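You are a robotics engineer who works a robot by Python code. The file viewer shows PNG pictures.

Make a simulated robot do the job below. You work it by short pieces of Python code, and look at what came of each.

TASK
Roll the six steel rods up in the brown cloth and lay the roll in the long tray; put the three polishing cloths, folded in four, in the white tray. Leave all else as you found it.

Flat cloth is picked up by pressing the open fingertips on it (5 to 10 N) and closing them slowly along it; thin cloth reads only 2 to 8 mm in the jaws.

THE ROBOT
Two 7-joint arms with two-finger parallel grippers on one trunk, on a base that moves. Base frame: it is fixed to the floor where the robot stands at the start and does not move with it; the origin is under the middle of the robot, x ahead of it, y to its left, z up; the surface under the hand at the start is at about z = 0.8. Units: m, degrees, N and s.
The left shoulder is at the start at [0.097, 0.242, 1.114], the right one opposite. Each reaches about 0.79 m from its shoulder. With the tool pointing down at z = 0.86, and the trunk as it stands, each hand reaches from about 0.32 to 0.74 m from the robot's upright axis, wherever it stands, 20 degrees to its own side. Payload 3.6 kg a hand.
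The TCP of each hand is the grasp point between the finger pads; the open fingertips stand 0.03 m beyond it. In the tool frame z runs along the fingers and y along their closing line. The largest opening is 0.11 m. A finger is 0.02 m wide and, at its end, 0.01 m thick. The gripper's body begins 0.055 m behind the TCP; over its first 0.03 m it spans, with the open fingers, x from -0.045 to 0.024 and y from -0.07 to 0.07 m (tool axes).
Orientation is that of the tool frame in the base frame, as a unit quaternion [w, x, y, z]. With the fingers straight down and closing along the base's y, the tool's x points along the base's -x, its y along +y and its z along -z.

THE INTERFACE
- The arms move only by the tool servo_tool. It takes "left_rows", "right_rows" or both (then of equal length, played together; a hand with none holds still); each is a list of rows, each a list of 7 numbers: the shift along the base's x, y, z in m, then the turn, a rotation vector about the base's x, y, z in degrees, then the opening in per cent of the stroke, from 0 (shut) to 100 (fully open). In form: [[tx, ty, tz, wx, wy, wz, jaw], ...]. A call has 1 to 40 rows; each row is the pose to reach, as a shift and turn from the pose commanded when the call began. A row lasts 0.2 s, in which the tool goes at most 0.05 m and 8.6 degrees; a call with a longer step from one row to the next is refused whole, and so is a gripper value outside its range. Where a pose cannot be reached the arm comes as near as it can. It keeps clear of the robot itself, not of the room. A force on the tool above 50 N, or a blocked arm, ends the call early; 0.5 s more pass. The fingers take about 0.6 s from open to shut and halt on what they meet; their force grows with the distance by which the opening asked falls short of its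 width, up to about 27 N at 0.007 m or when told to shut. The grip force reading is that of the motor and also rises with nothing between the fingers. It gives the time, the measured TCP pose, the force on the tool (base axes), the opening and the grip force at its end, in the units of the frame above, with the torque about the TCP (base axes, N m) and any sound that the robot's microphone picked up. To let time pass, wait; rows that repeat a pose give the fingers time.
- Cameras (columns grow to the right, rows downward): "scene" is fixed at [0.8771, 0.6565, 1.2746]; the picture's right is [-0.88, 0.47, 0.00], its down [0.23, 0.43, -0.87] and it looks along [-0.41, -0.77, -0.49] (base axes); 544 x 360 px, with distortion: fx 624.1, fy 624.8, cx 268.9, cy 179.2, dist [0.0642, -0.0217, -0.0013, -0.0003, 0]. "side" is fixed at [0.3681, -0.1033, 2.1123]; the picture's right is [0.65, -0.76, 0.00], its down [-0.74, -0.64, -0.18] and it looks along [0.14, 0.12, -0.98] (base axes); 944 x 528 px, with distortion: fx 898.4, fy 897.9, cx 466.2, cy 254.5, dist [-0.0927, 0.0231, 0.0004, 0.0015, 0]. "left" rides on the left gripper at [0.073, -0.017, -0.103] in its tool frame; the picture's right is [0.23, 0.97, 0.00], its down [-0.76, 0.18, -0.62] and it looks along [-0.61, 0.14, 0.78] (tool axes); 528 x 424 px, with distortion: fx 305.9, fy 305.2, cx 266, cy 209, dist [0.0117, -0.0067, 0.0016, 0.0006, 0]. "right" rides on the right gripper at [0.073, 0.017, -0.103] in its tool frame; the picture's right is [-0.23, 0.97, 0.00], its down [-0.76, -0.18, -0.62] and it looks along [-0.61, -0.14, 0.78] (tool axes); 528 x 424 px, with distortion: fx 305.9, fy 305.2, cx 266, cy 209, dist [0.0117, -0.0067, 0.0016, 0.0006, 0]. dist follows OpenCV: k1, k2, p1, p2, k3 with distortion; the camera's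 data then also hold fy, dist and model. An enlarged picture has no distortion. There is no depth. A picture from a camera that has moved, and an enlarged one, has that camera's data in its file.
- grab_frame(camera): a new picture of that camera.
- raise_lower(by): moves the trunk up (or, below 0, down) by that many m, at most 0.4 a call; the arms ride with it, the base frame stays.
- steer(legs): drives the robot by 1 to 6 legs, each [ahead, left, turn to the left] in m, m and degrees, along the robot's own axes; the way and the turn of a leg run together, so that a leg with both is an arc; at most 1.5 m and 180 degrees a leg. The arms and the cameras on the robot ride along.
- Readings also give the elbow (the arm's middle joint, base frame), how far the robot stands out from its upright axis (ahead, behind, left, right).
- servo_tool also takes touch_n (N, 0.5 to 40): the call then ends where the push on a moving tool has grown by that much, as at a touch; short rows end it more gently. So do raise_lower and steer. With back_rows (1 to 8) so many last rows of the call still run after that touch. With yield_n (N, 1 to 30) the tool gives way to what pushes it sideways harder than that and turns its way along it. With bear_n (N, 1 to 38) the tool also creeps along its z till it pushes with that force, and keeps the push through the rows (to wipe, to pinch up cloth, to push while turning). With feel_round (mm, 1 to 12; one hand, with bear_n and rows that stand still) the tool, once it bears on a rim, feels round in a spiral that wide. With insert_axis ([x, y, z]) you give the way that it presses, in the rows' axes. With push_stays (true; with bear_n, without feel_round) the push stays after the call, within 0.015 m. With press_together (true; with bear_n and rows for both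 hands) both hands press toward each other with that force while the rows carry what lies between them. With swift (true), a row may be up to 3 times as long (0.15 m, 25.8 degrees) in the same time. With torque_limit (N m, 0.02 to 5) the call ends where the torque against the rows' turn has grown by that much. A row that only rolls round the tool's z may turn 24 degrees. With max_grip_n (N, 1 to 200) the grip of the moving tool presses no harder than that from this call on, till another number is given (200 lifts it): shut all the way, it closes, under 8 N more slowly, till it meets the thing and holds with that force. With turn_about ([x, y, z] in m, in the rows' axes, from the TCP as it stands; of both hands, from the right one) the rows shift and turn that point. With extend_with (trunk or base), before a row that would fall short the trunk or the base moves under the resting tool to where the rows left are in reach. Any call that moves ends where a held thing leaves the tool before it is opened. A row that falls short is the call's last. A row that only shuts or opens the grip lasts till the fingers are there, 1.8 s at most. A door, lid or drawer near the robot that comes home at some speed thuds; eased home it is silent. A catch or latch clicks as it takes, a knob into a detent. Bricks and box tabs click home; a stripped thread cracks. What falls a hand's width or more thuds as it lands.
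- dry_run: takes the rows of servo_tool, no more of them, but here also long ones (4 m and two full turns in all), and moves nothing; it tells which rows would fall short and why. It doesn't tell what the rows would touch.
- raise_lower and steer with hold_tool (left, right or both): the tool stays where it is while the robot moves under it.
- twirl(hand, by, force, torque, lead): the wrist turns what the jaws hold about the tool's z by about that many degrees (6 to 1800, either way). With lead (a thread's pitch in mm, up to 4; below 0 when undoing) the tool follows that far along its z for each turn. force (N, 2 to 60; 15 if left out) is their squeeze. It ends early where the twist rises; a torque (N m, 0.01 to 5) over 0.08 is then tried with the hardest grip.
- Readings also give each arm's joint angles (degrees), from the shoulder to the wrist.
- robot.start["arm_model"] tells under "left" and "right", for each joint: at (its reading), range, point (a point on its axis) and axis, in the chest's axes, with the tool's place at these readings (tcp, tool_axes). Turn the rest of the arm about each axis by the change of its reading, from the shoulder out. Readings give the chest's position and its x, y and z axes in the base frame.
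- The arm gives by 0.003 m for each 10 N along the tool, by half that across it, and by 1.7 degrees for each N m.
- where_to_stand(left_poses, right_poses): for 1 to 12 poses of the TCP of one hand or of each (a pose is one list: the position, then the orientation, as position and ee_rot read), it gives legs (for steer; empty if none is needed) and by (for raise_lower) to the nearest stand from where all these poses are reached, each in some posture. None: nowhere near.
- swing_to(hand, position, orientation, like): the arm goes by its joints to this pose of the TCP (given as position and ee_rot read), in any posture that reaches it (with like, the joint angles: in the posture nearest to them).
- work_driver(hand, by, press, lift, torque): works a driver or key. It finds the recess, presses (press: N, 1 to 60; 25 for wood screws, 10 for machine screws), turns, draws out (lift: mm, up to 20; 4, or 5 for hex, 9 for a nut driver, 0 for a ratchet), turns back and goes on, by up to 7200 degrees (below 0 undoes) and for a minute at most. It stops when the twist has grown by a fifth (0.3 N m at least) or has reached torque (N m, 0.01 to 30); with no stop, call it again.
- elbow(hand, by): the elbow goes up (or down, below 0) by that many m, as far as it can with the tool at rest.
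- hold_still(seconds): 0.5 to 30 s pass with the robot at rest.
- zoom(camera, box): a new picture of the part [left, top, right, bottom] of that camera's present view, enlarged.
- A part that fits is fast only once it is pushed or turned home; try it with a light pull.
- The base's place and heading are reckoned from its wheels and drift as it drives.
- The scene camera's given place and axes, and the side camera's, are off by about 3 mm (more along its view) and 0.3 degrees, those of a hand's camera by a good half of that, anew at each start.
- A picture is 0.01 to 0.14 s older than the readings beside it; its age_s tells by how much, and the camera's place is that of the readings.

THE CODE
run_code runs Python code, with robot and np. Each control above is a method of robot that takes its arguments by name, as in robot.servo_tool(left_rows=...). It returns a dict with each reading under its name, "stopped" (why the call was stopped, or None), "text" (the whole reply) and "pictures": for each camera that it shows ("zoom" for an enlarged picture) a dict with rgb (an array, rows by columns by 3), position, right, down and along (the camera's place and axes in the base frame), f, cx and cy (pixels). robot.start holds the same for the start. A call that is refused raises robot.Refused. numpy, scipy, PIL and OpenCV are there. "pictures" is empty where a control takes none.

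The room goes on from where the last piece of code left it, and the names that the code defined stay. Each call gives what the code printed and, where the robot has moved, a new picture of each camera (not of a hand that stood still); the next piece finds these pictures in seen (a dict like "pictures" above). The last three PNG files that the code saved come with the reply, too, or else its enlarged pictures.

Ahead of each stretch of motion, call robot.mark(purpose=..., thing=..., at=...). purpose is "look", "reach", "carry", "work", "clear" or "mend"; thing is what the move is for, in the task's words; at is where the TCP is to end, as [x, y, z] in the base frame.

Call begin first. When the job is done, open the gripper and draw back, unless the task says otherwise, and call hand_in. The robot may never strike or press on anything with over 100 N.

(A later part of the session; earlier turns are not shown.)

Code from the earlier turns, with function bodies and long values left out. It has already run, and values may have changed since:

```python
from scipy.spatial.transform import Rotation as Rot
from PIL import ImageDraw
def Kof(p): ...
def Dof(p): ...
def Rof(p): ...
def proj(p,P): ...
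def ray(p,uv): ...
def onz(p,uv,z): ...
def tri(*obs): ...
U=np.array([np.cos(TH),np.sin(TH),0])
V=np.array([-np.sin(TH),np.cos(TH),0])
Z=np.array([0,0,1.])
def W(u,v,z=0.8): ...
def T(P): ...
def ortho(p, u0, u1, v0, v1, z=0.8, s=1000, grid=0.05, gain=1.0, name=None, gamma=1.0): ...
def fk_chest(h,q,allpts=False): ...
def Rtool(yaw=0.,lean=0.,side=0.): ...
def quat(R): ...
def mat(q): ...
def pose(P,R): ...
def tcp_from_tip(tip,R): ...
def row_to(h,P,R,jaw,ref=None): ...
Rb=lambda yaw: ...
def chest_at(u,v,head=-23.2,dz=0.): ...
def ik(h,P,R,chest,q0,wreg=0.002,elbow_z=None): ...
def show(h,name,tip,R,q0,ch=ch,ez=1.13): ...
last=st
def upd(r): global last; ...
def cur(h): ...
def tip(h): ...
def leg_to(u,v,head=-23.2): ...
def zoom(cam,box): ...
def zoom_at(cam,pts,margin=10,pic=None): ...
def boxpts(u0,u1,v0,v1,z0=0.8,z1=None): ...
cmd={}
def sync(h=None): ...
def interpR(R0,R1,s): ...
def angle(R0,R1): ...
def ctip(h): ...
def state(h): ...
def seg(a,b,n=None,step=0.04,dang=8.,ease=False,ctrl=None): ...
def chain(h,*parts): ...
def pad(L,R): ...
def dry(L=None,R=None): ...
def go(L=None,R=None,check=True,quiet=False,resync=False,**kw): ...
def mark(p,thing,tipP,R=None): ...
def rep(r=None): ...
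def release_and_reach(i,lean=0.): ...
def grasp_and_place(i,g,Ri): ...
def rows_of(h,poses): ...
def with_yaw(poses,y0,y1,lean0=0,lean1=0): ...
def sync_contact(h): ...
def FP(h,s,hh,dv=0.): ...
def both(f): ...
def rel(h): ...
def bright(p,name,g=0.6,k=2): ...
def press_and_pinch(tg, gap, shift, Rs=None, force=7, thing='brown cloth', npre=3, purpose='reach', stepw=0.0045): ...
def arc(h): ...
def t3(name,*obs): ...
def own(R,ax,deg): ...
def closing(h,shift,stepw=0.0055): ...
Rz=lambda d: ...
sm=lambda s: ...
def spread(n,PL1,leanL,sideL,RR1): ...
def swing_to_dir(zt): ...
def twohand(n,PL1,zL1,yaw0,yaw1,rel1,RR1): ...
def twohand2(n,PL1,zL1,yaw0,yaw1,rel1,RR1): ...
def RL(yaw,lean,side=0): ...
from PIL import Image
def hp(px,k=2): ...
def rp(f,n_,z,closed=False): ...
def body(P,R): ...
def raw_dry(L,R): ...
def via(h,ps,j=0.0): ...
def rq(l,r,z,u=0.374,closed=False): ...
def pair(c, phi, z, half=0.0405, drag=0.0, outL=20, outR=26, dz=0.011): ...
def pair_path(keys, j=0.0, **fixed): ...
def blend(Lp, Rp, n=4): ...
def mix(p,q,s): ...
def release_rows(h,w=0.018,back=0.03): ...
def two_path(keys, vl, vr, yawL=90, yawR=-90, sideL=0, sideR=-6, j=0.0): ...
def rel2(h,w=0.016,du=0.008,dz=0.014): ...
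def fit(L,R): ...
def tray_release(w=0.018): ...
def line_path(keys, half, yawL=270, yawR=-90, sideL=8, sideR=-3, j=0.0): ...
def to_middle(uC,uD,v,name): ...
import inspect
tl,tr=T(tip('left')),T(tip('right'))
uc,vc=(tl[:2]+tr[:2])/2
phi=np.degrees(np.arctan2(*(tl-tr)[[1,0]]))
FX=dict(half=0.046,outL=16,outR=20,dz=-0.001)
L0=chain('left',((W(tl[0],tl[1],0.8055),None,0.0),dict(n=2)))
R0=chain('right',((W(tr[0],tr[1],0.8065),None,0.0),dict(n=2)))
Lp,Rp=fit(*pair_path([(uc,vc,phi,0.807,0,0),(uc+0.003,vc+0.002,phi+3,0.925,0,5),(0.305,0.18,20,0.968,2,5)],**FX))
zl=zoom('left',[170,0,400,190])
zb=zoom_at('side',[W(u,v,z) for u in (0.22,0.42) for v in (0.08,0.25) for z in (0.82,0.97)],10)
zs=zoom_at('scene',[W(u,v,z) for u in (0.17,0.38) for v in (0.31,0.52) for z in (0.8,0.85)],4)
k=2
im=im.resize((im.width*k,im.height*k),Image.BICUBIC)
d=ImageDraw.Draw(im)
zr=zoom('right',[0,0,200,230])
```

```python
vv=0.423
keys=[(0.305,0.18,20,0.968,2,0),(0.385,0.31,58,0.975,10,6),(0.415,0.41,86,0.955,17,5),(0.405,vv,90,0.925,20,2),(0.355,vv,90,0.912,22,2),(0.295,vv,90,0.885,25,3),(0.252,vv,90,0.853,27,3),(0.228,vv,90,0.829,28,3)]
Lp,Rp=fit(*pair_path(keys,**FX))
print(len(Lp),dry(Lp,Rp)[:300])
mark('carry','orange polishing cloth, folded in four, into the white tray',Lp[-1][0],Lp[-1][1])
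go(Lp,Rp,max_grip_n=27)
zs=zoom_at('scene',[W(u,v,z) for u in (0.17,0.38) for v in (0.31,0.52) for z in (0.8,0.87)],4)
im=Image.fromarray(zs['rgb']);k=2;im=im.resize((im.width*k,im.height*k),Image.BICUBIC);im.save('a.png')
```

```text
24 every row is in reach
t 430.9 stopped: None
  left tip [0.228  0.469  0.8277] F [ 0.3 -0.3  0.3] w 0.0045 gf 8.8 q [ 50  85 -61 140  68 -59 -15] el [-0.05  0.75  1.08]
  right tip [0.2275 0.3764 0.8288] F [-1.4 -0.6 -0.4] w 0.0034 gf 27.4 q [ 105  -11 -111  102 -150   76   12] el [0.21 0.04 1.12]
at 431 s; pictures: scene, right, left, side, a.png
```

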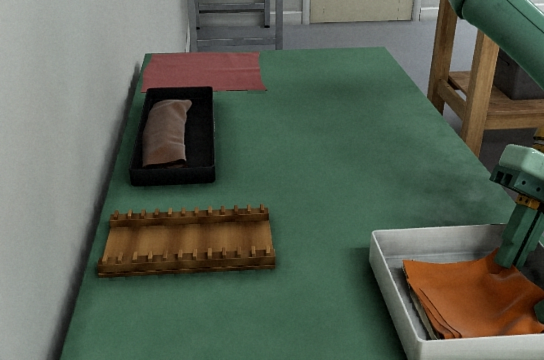

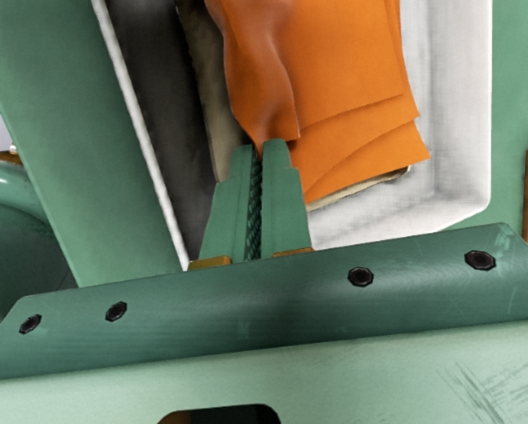

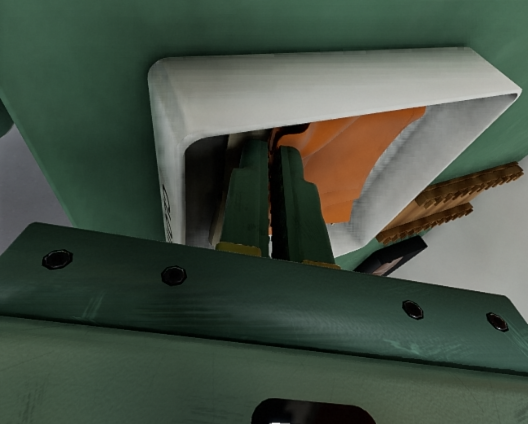

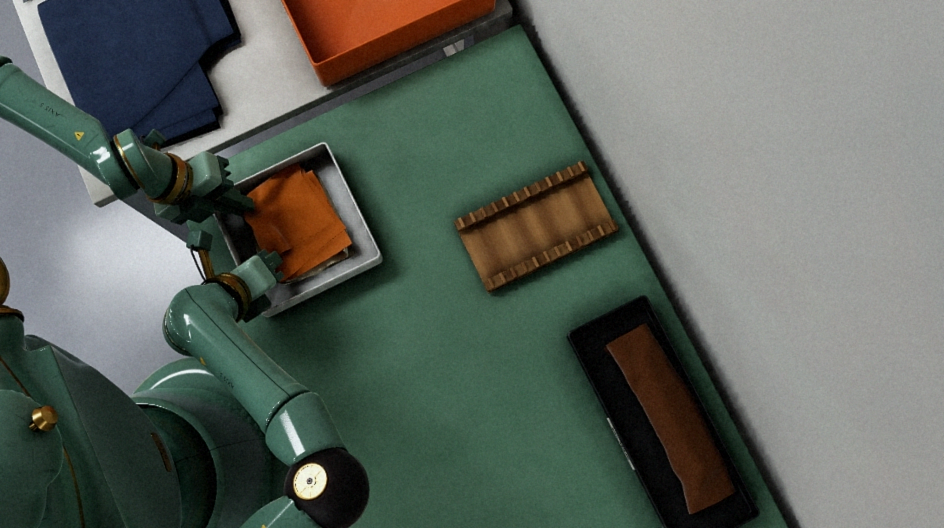

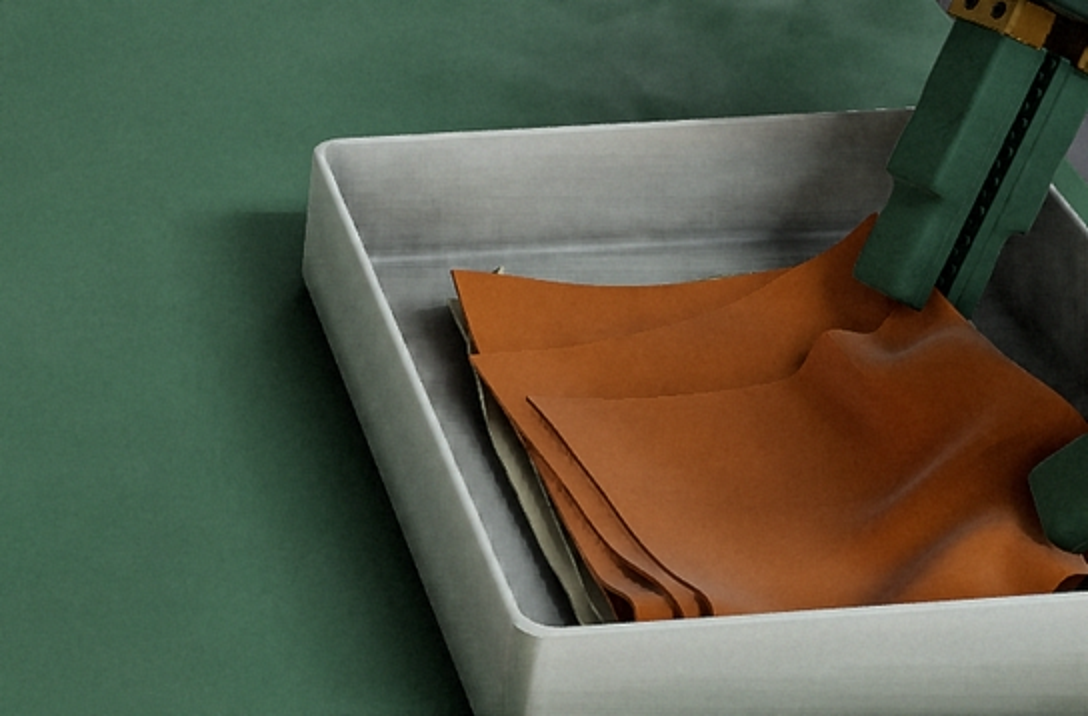

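```python
zb=zoom_at('side',boxpts(0.16,0.39,0.30,0.53),10)
ortho(zb,0.16,0.39,0.30,0.53,z=0.815,s=3800,name='b.png',grid=0.02,gamma=0.8)
pr=robot.grab_frame(camera='right')['pictures']['right']
ortho(pr,0.16,0.39,0.30,0.53,z=0.815,s=3800,name='c.png',grid=0.02,gamma=1.6)
ortho(zs,0.16,0.39,0.30,0.53,z=0.815,s=3800,name='a.png',grid=0.02,gamma=0.8)
```

```text
at 431 s; pictures: b.png, c.png, a.png
```

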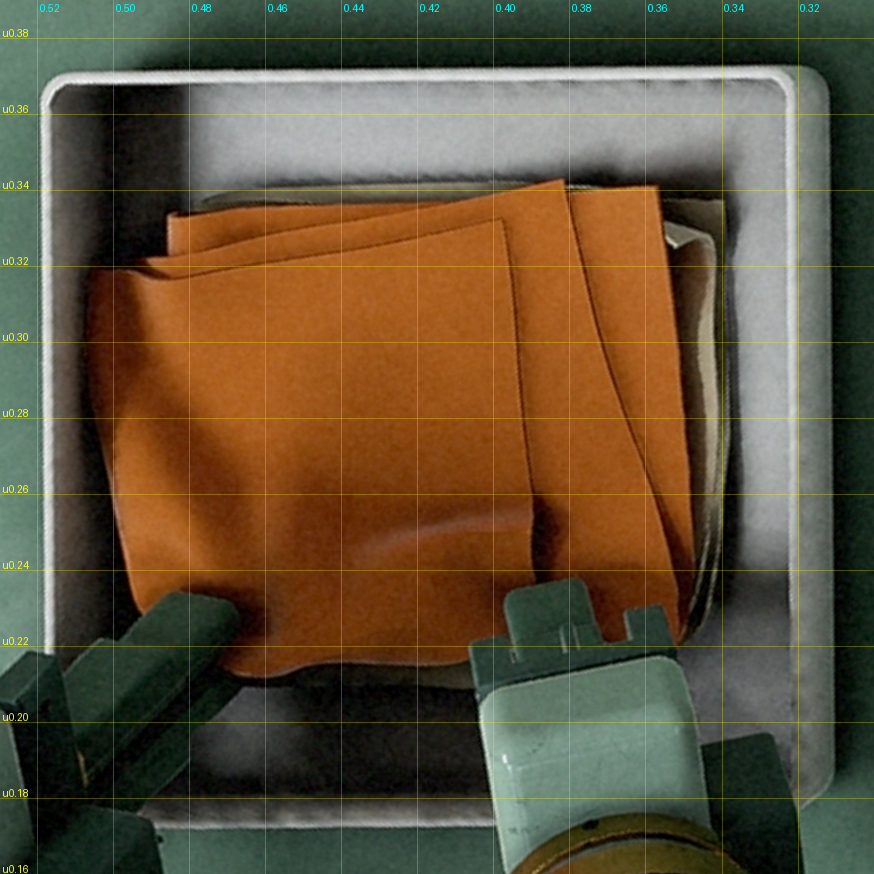

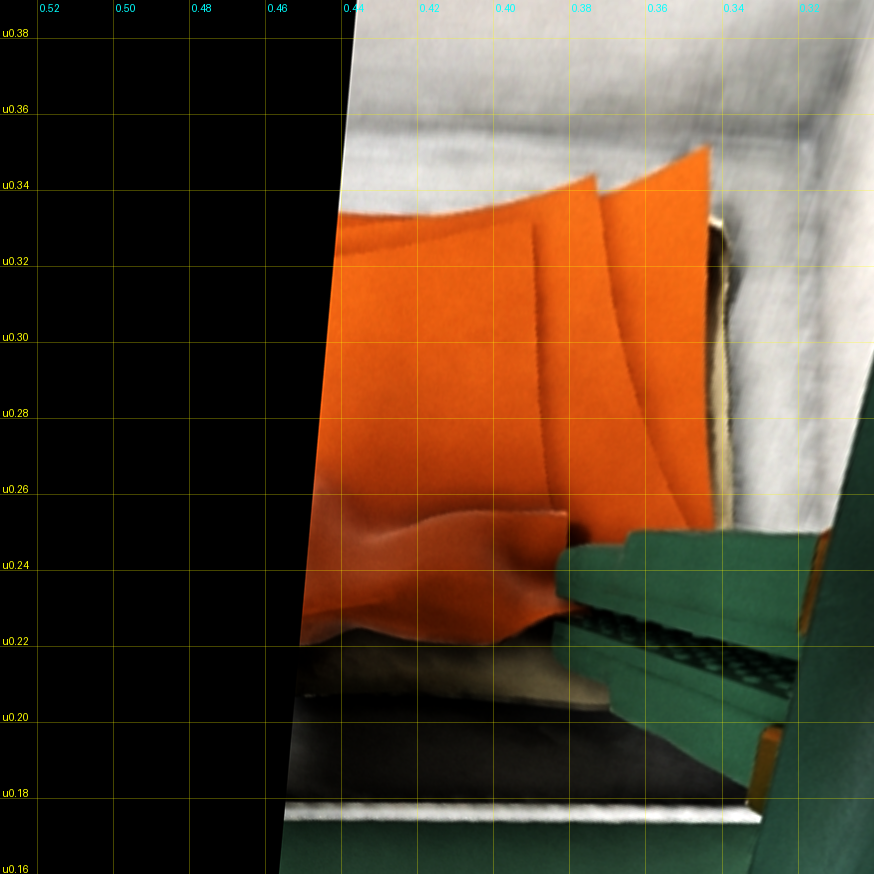

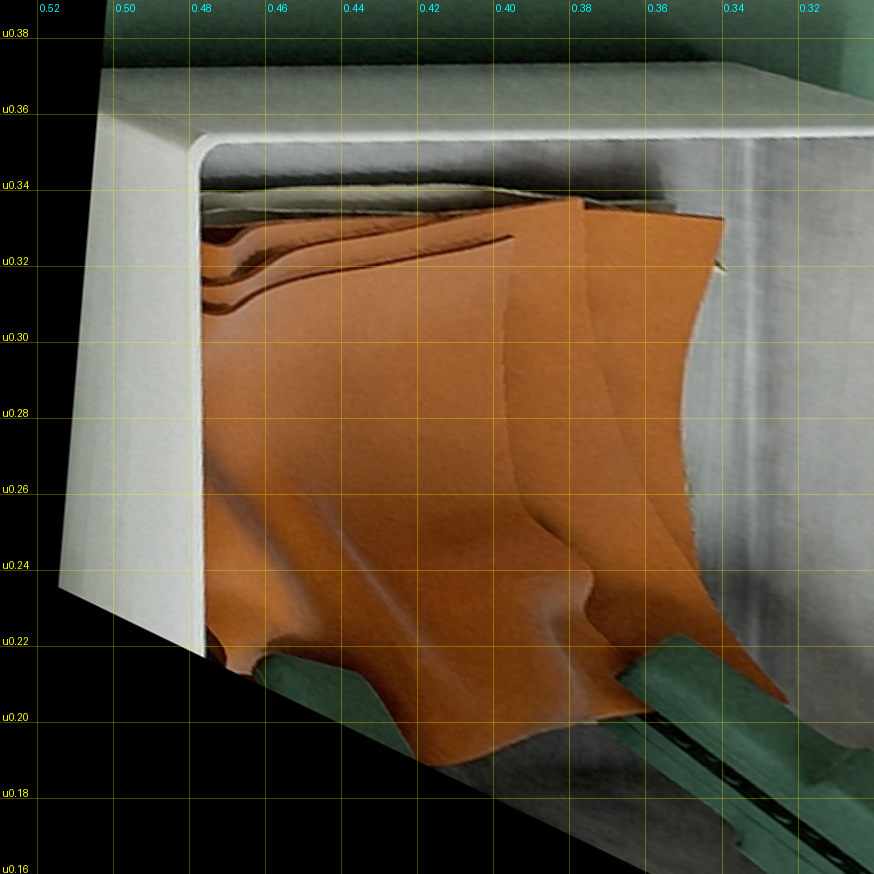

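```python
Lp,Rp=tray_release()
l,r=pair((0.228,0.418),90,0.895,drag=14,half=0.058,outL=12,outR=18,dz=0)
Lp+=seg(Lp[-1],(l[0],l[1],0.02),n=3);Rp+=seg(Rp[-1],(r[0],r[1],0.02),n=3)
Lp,Rp=fit(Lp,Rp)
mark('clear','orange polishing cloth: let go in the white tray',Lp[-1][0],Lp[-1][1])
go(Lp,Rp,max_grip_n=200)
zs=zoom_at('scene',[W(u,v,z) for u in (0.17,0.38) for v in (0.31,0.52) for z in (0.8,0.87)],4)
im=Image.fromarray(zs['rgb']);k=2;im=im.resize((im.width*k,im.height*k),Image.BICUBIC);im.save('a.png')
zb=zoom_at('side',boxpts(0.16,0.39,0.30,0.53),10)
ortho(zb,0.16,0.39,0.30,0.53,z=0.82,s=3800,name='b.png',grid=0.02,gamma=0.8)
pr=robot.grab_frame(camera='right')['pictures']['right']
ortho(pr,0.16,0.39,0.30,0.53,z=0.82,s=3800,name='c.png',grid=0.02,gamma=1.6)
```

```text
t 433.5 stopped: None
  left tip [0.2282 0.4764 0.8941] F [ 0.4 -0.4 -0.1] w 0.0211 gf 0.1 q [ 65  78 -53 136 108 -93  -9] el [-0.01  0.74  1.08]
  right tip [0.2287 0.3585 0.8939] F [-0.7 -0.3 -0.5] w 0.0199 gf 0.2 q [ 109   -4 -100  100 -126   77   -4] el [0.22 0.01 1.15]
at 434 s; pictures: scene, right, left, side, a.png, b.png, c.png
```

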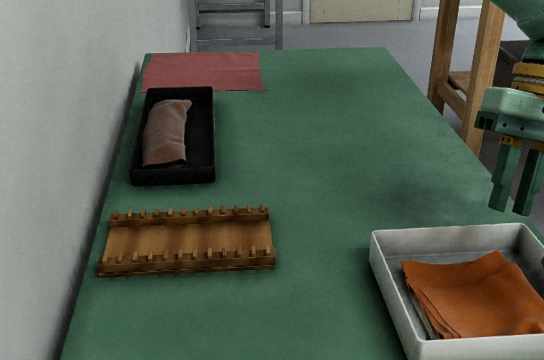

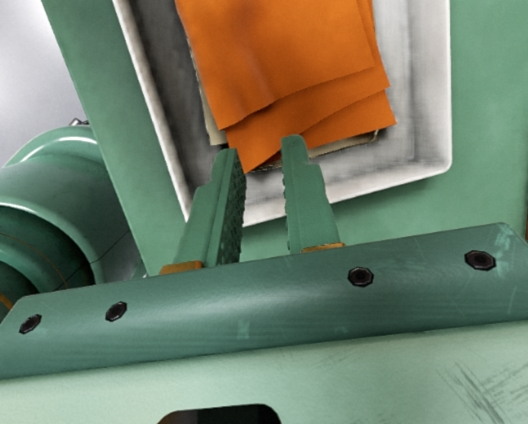

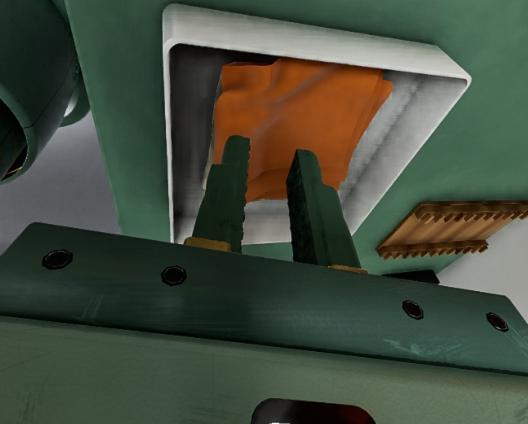

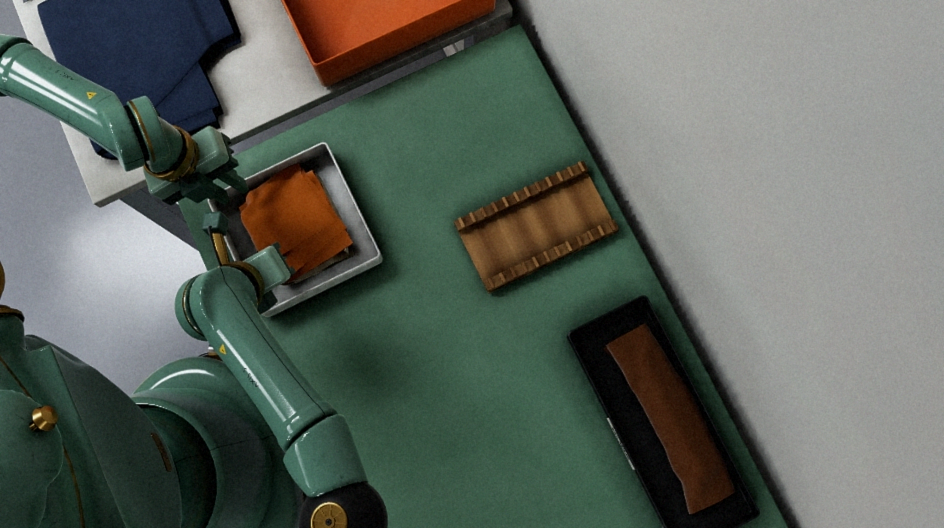

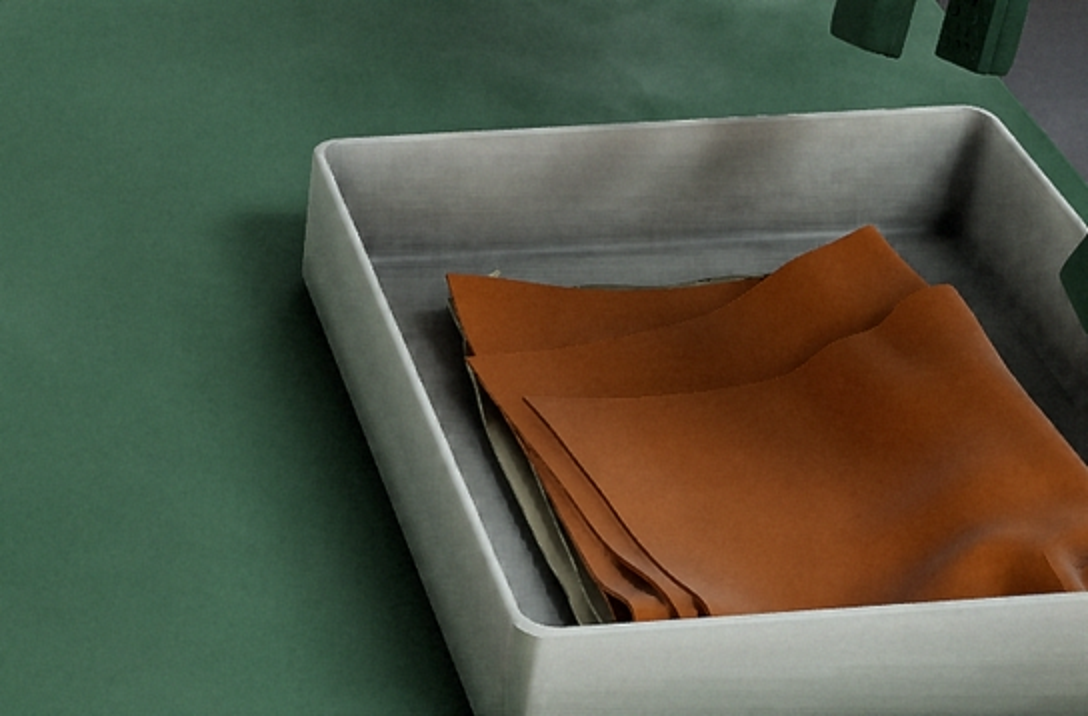

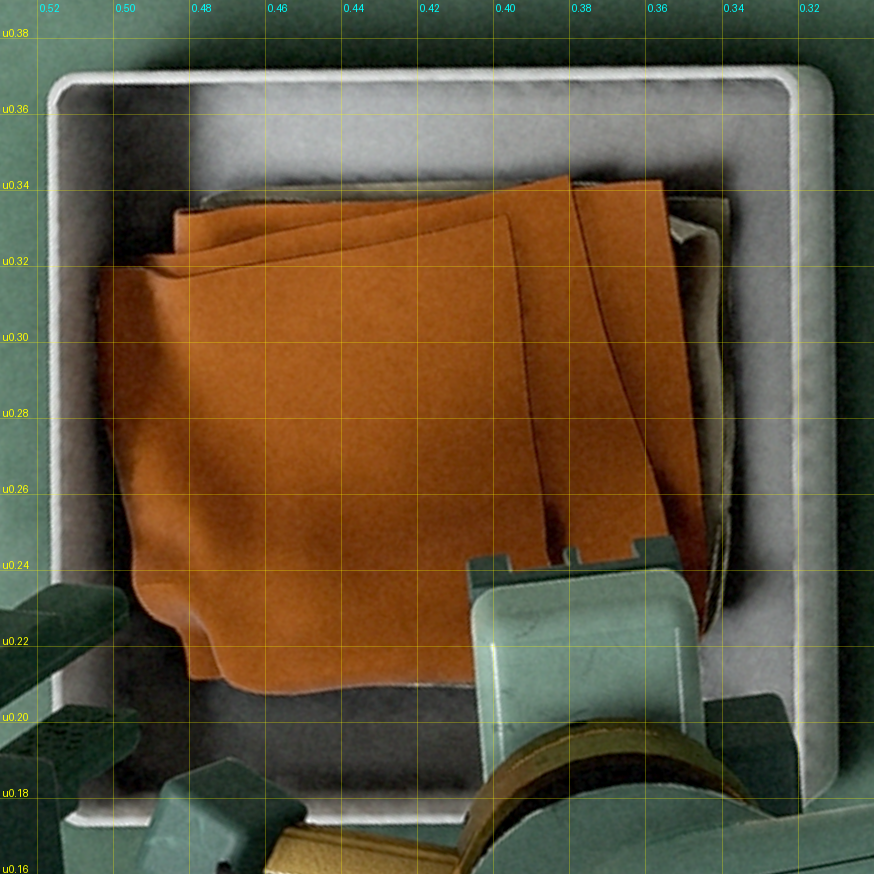

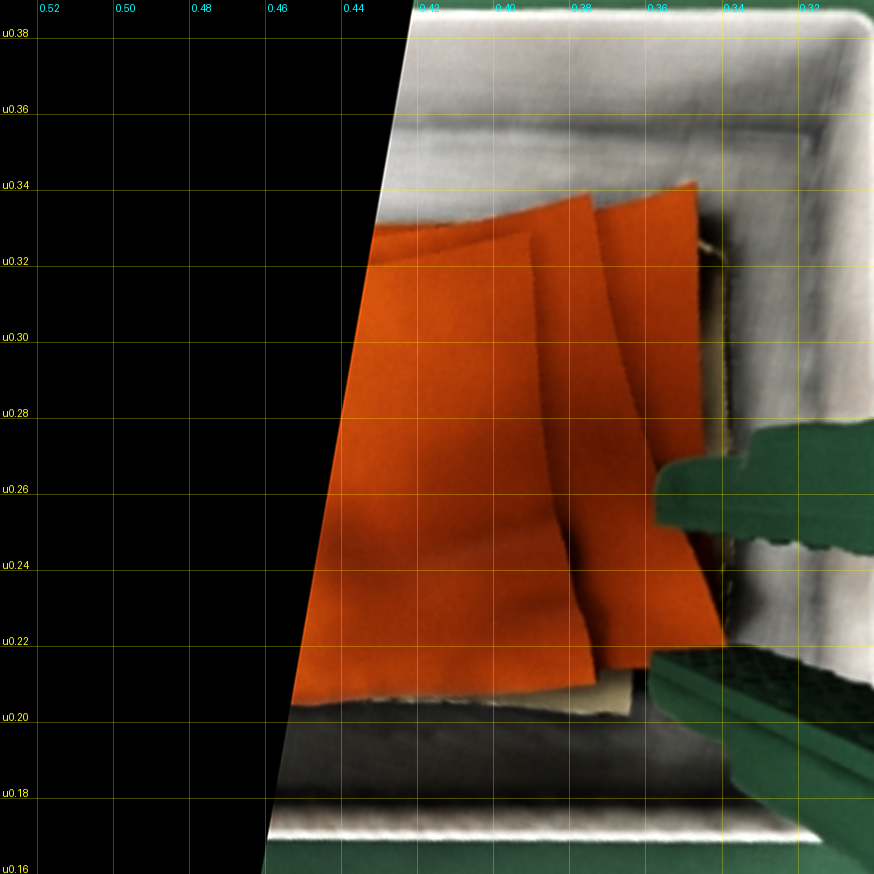

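```python
Rs0=Rot.from_rotvec(Z*np.radians(94)).as_matrix()@Rtool(180,-14,0)
Rs1=Rot.from_rotvec(Z*np.radians(-8)).as_matrix()@Rs0
Rp=chain('right',((W(0.304,0.421,0.823),Rs0,0.02),dict(n=6,ease=True,ctrl=[W(0.295,0.41,0.885)])))
print(dry(None,Rp)[:200])
mark('work','orange polishing cloth: stroke its top layer straight',W(0.310,0.403,0.815),Rs1)
go(None,Rp,max_grip_n=200)
go(None,[state('right')]*4,bear_n=3,check=False);sync_contact('right')
P0=state('right')[0]
go(None,chain('right',((P0+U*0.006-V*0.018,Rs1,0.02),dict(n=5))),bear_n=3,check=False);sync_contact('right')
zs=zoom_at('scene',[W(u,v,z) for u in (0.17,0.38) for v in (0.31,0.52) for z in (0.8,0.87)],4)
im=Image.fromarray(zs['rgb']);k=2;im=im.resize((im.width*k,im.height*k),Image.BICUBIC);im.save('a.png')
zb=zoom_at('side',boxpts(0.16,0.39,0.30,0.53),10)
ortho(zb,0.16,0.39,0.30,0.53,z=0.82,s=3800,name='b.png',grid=0.02,gamma=0.8)
```

```text
every row is in reach
t 435.4 stopped: None
  left tip [0.2279 0.4765 0.8939] F [ 0.1 -0.3  0.1] w 0.0211 gf 0.1 q [ 64  78 -53 136 108 -92  -9] el [-0.01  0.74  1.08]
  right tip [0.3046 0.4176 0.821 ] F [ 0.   0.  -0.5] w 0.0199 gf 0.0 q [  89  -23  -87   45 -124   88  -52] el [0.18 0.11 1.06]
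t 436.5 stopped: None
  left tip [0.2282 0.4764 0.8941] F [ 0.2 -0.3  0. ] w 0.0211 gf 0.0 q [ 65  78 -53 136 108 -92  -9] el [-0.01  0.74  1.08]
  right tip [0.3052 0.4172 0.8175] F [ 0.1 -0.1 -0.3] w 0.0199 gf 0.1 q [  89  -23  -88   45 -124   88  -52] el [0.18 0.11 1.05]
t 437.8 stopped: None
  left tip [0.2281 0.4763 0.8941] F [ 0.2 -0.2  0.1] w 0.0211 gf 0.1 q [ 64  78 -53 136 108 -92  -9] el [-0.01  0.74  1.08]
  right tip [0.3104 0.4013 0.8143] F [0.2 0.8 2.6] w 0.0199 gf 0.1 q [  88  -19  -88   52 -127   87  -41] el [0.19 0.09 1.05]
at 438 s; pictures: scene, right, side, a.png, b.png
```

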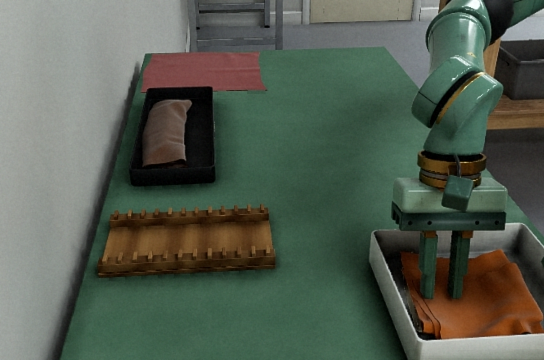

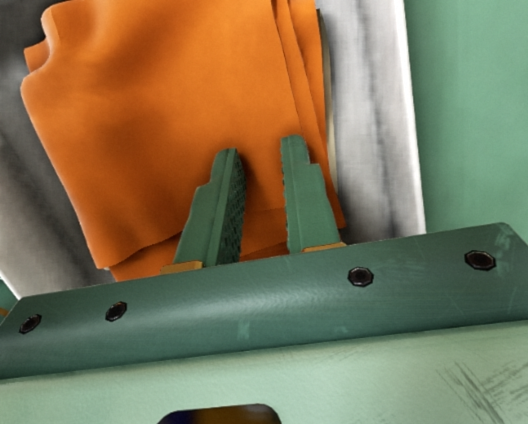

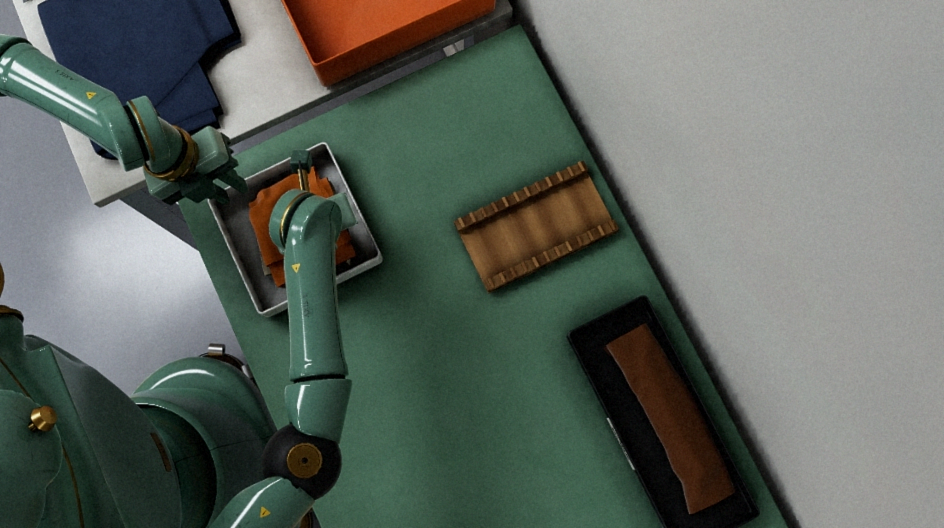

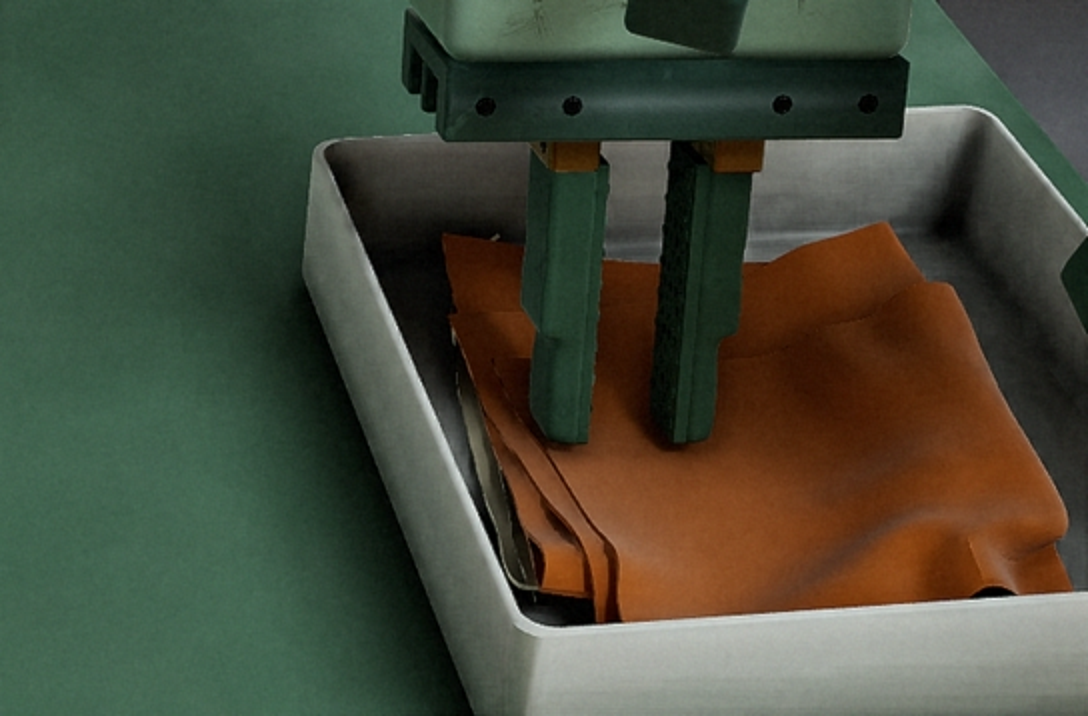

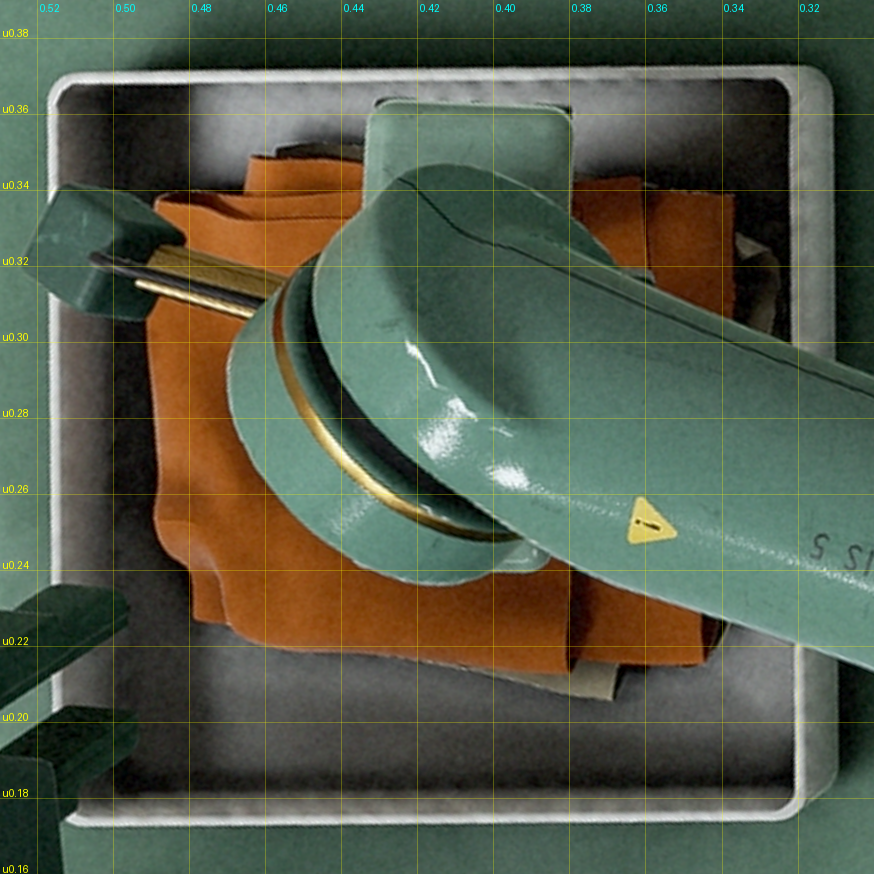

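```python
zs=zoom_at('scene',boxpts(0.40,0.74,-0.59,-0.23),6)
im=Image.fromarray(zs['rgb']);k=2;im=im.resize((im.width*k,im.height*k),Image.BICUBIC);im.save('a.png')
ortho(zs,0.40,0.76,-0.60,-0.22,z=0.802,s=2400,name='b.png',grid=0.02,gamma=0.8)
```

```text
at 438 s; pictures: a.png, b.png
```

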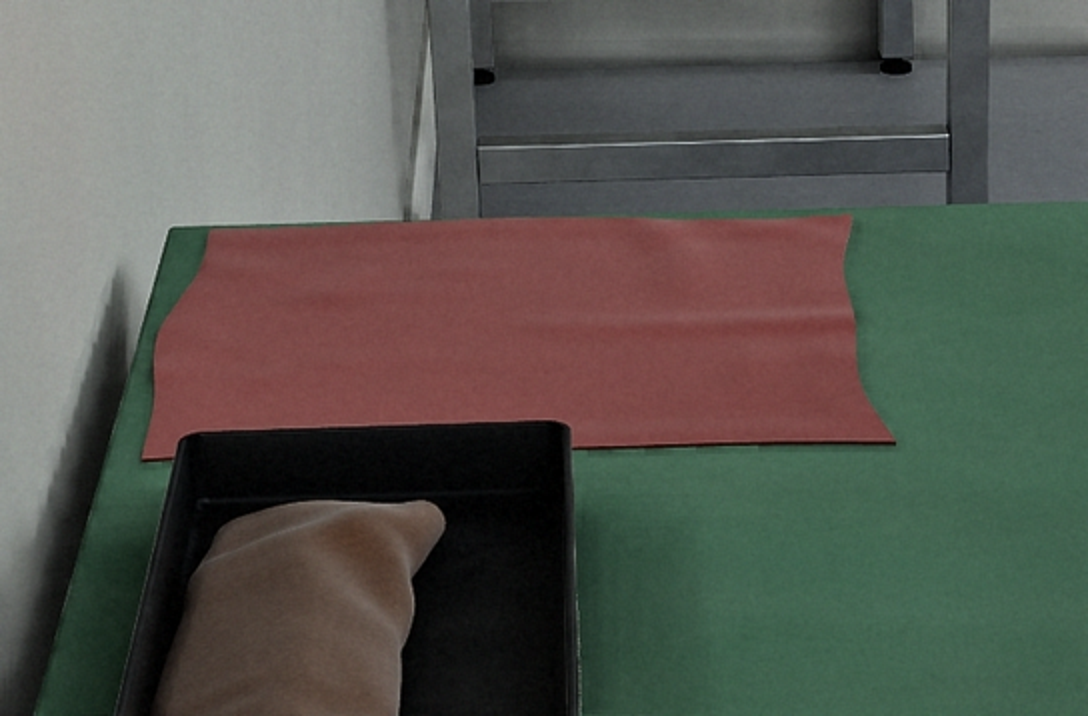

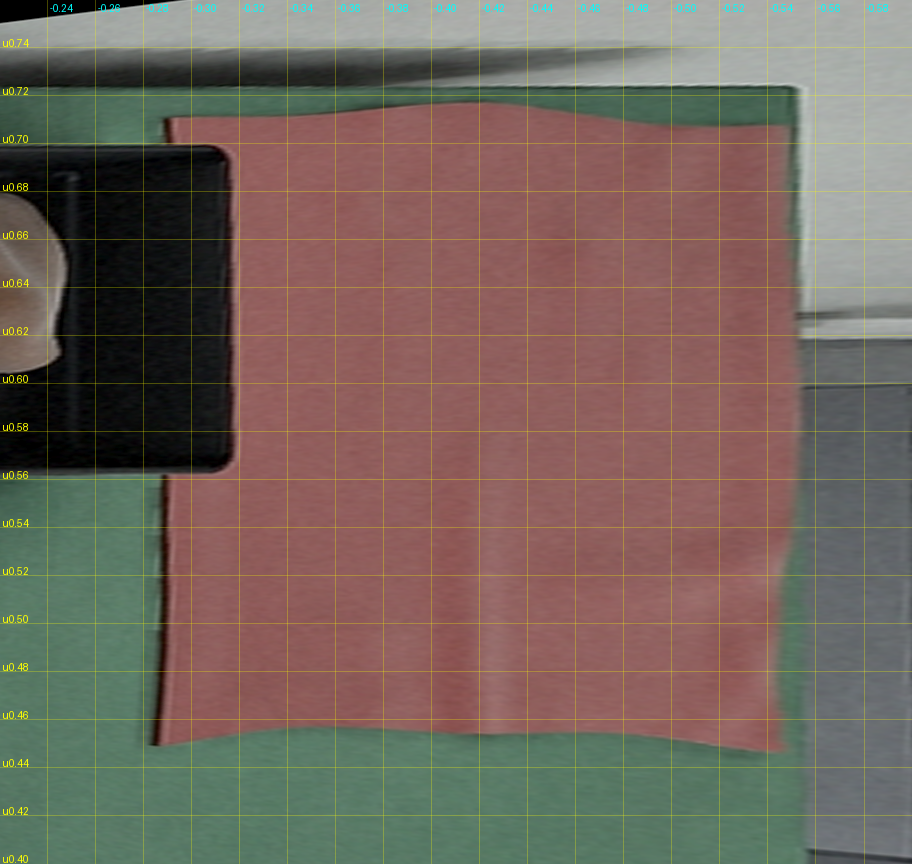

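```python
dv=0.197
def to_red(yaw):
    P0,R0,_=state('right')
    Rp=chain('right',((P0+Z*0.05,R0,0.025),dict(n=2)))
    Rp+=seg(Rp[-1],(W(0.472,-0.425+dv,0.86),Rtool(yaw,-12,0),0.10),n=20,ease=True,ctrl=[W(0.33,0.36,0.94),W(0.42,0.0,0.93)])
    Lp=[state('left')]*3
    Lp+=seg(Lp[-1],(W(0.285,0.06,0.885),Rtool(270,0,8),0.032),n=19,ease=True,ctrl=[W(0.25,0.42,0.94)])
    return fit(Lp,Rp)
for yaw in (180,0):
    Lp,Rp=to_red(yaw);print(yaw,len(Lp),dry(Lp,Rp)[:400])
    R2=Rp[::2]+[(W(0.483,-0.425+dv,0.803),Rtool(yaw,-12,0),0.1),(W(0.33,-0.40+dv,0.803),Rtool(yaw,-9,0),0.1),(W(0.191,-0.315+dv,0.803),Rtool(yaw,-6,0),0.1),(W(0.24,-0.36+dv,0.86),Rtool(yaw+(45 if yaw else -45),-3,0),0.1),(W(0.285,-0.435+dv,0.803),Rtool(270,0,-3),0.1)]
    L2=Lp[::2]+[Lp[-1]]*4+[(W(0.285,-0.195+dv,0.803),Rtool(270,0,8),0.032)]
    print(dry(L2,R2)[:400])
```

```text
180 22 every row is in reach
every row is in reach
0 22 right hand would fall short: row 20, 21, 22 (row 20: joint 7 at its end (1 is at the shoulder); short by 0.021 m and 3.0 degrees; another posture of the arm reaches the last pose; with extend_with the robot looks for a place from which the rows are in reach)
right hand would fall short: row 11, 12, 13 (row 11: joint 7 at its end (1 is at the shoulder); short by 0.041 m and 6.0 degrees; another posture of the arm reaches the last pose; with extend_with the robot looks for a place from which the rows are in reach)
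at 438 s; pictures: scene, side
```

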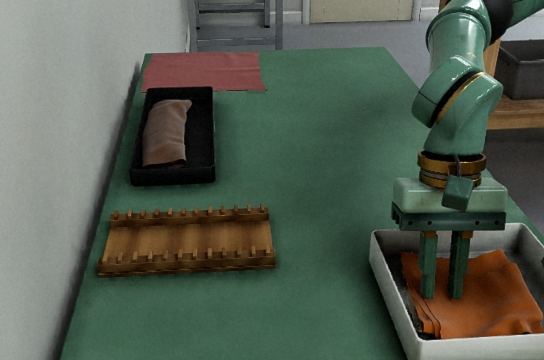

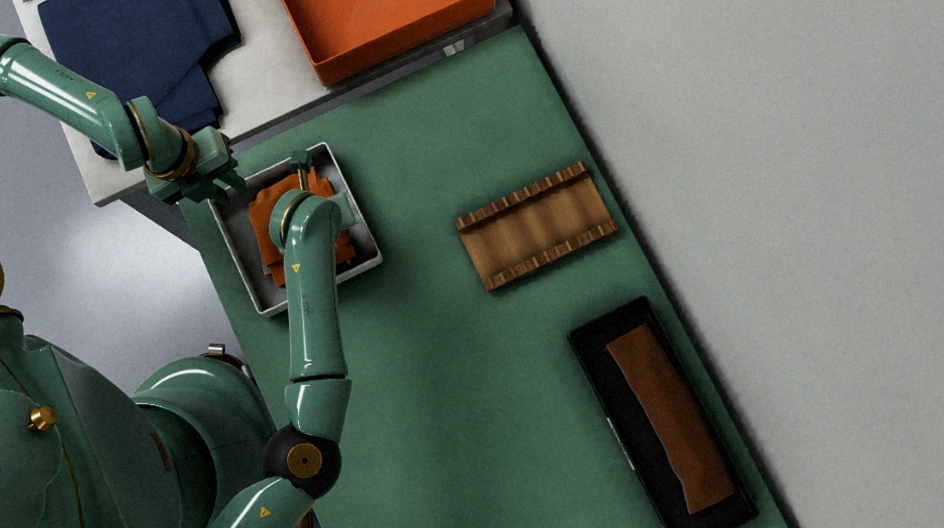

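```python
Lp,Rp=to_red(180)
mark('reach','red polishing cloth: its near edge',W(0.483,-0.425,0.803),Rtool(180,-12,0))
go(Lp,Rp,max_grip_n=200)
r=upd(robot.steer(legs=[leg_to(-0.186,0.0,-23.2)]));sync();rep(r)
x,y,hd=last['robot x, y, heading'];print(T(np.array([x,y,0])),hd)
zb=zoom_at('side',boxpts(0.16,0.39,0.30,0.53),10)
ortho(zb,0.16,0.39,0.30,0.53,z=0.82,s=3800,name='b.png',grid=0.02,gamma=0.8)
pr=robot.grab_frame(camera='right')['pictures']['right']
ortho(pr,0.36,0.62,-0.60,-0.24,z=0.802,s=2500,name='c.png',grid=0.02,gamma=1.2)
```

```text
t 443.1 stopped: None
  left tip [0.2854 0.0599 0.8834] F [ 0.4 -0.4  0.3] w 0.0301 gf 0.1 q [  89   -9  -76   75  112 -115   28] el [0.2  0.37 1.05]
  right tip [ 0.4724 -0.2286  0.8591] F [-0.4 -0.3 -0.4] w 0.1001 gf 0.1 q [  92   47  -78   59 -128   93  -17] el [ 0.14 -0.25  1.08]
t 445.0 stopped: None
  left tip [ 0.2846 -0.1358  0.8837] F [0.  0.  0.1] w 0.0301 gf 0.2 q [  89   -9  -76   75  112 -115   28] el [0.21 0.17 1.05]
  right tip [ 0.4715 -0.4236  0.8598] F [-0.5  0.2 -0.2] w 0.1001 gf 0.1 q [  92   48  -78   59 -128   94  -17] el [ 0.14 -0.45  1.08]
[-0.1888  0.0043  0.    ] -23.2
at 445 s; pictures: scene, right, left, side, b.png, c.png
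```

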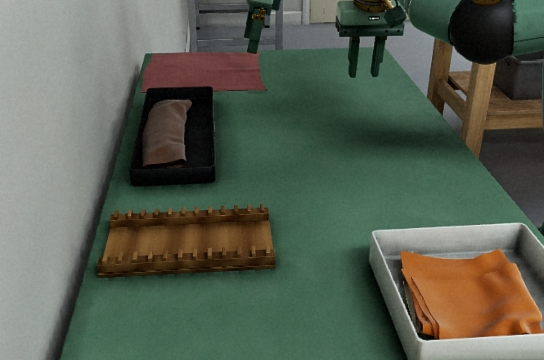

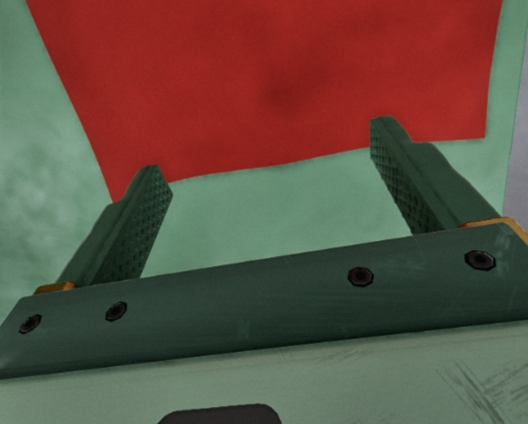

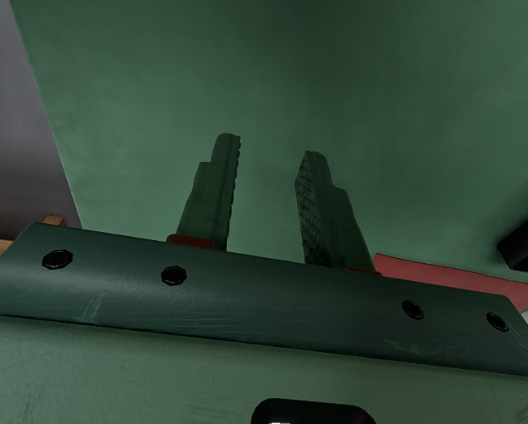

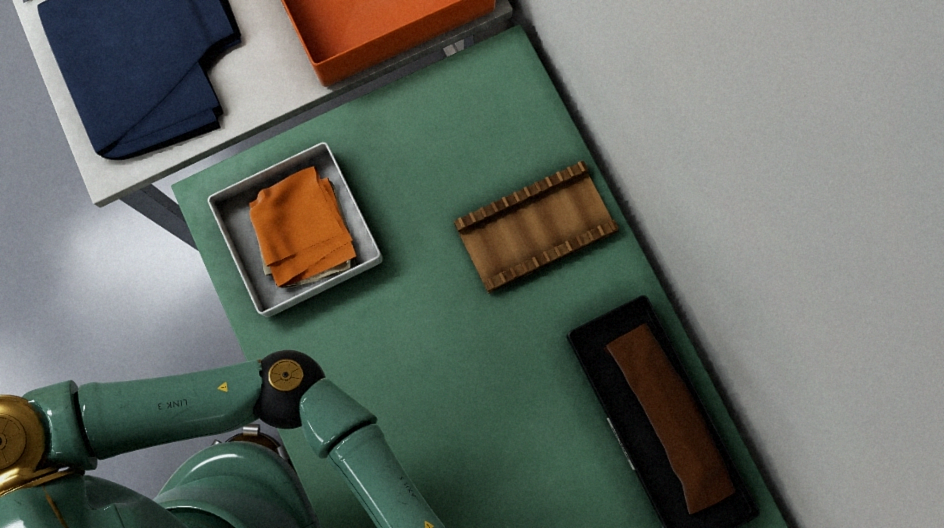

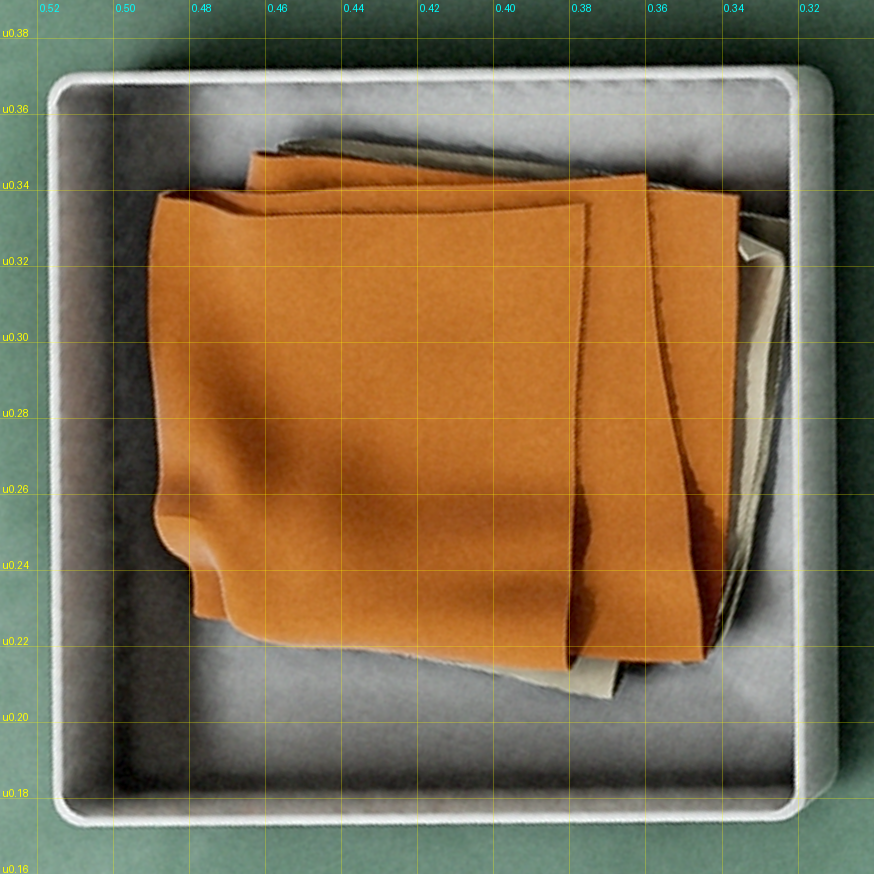

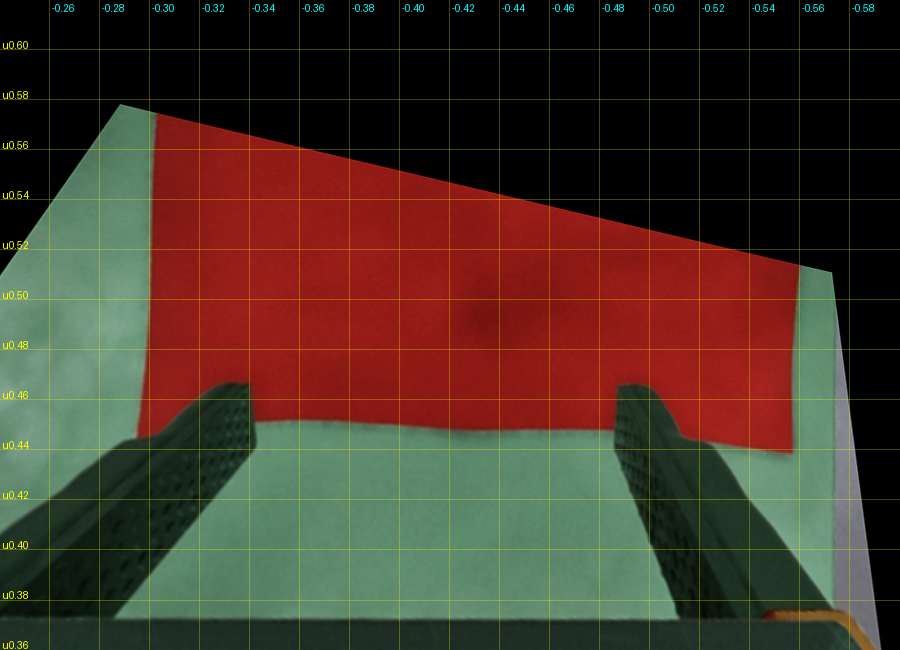

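```python
Rr=Rtool(179,-12,0)
Rp=chain('right',((W(0.479,-0.428,0.8055),Rr,0.10),dict(n=3,ease=True)))
go(None,Rp,max_grip_n=200,quiet=True)
print([k for k in last if 'torque' in k]); 
tq0=np.array(last['right_wrist_torque']) if 'right_wrist_torque' in last else None
go(None,[state('right')]*5,bear_n=6,check=False);sync_contact('right')
if tq0 is not None:
    tq=np.array(last['right_wrist_torque']);print(T(tq0),T(tq),T(np.array(last['right_wrist_force'])))
```

```text
[]
t 447.1 stopped: None
  left tip [ 0.2841 -0.1365  0.8833] F [ 0.1 -0.3  0. ] w 0.0301 gf 0.0 q [  89   -9  -76   75  112 -115   28] el [0.21 0.17 1.05]
  right tip [ 0.4792 -0.4287  0.8036] F [-1.4 -0.2  5.1] w 0.1001 gf 0.0 q [  86   44  -76   51 -126   85  -17] el [ 0.14 -0.44  1.05]
at 447 s; pictures: scene, right, side
```

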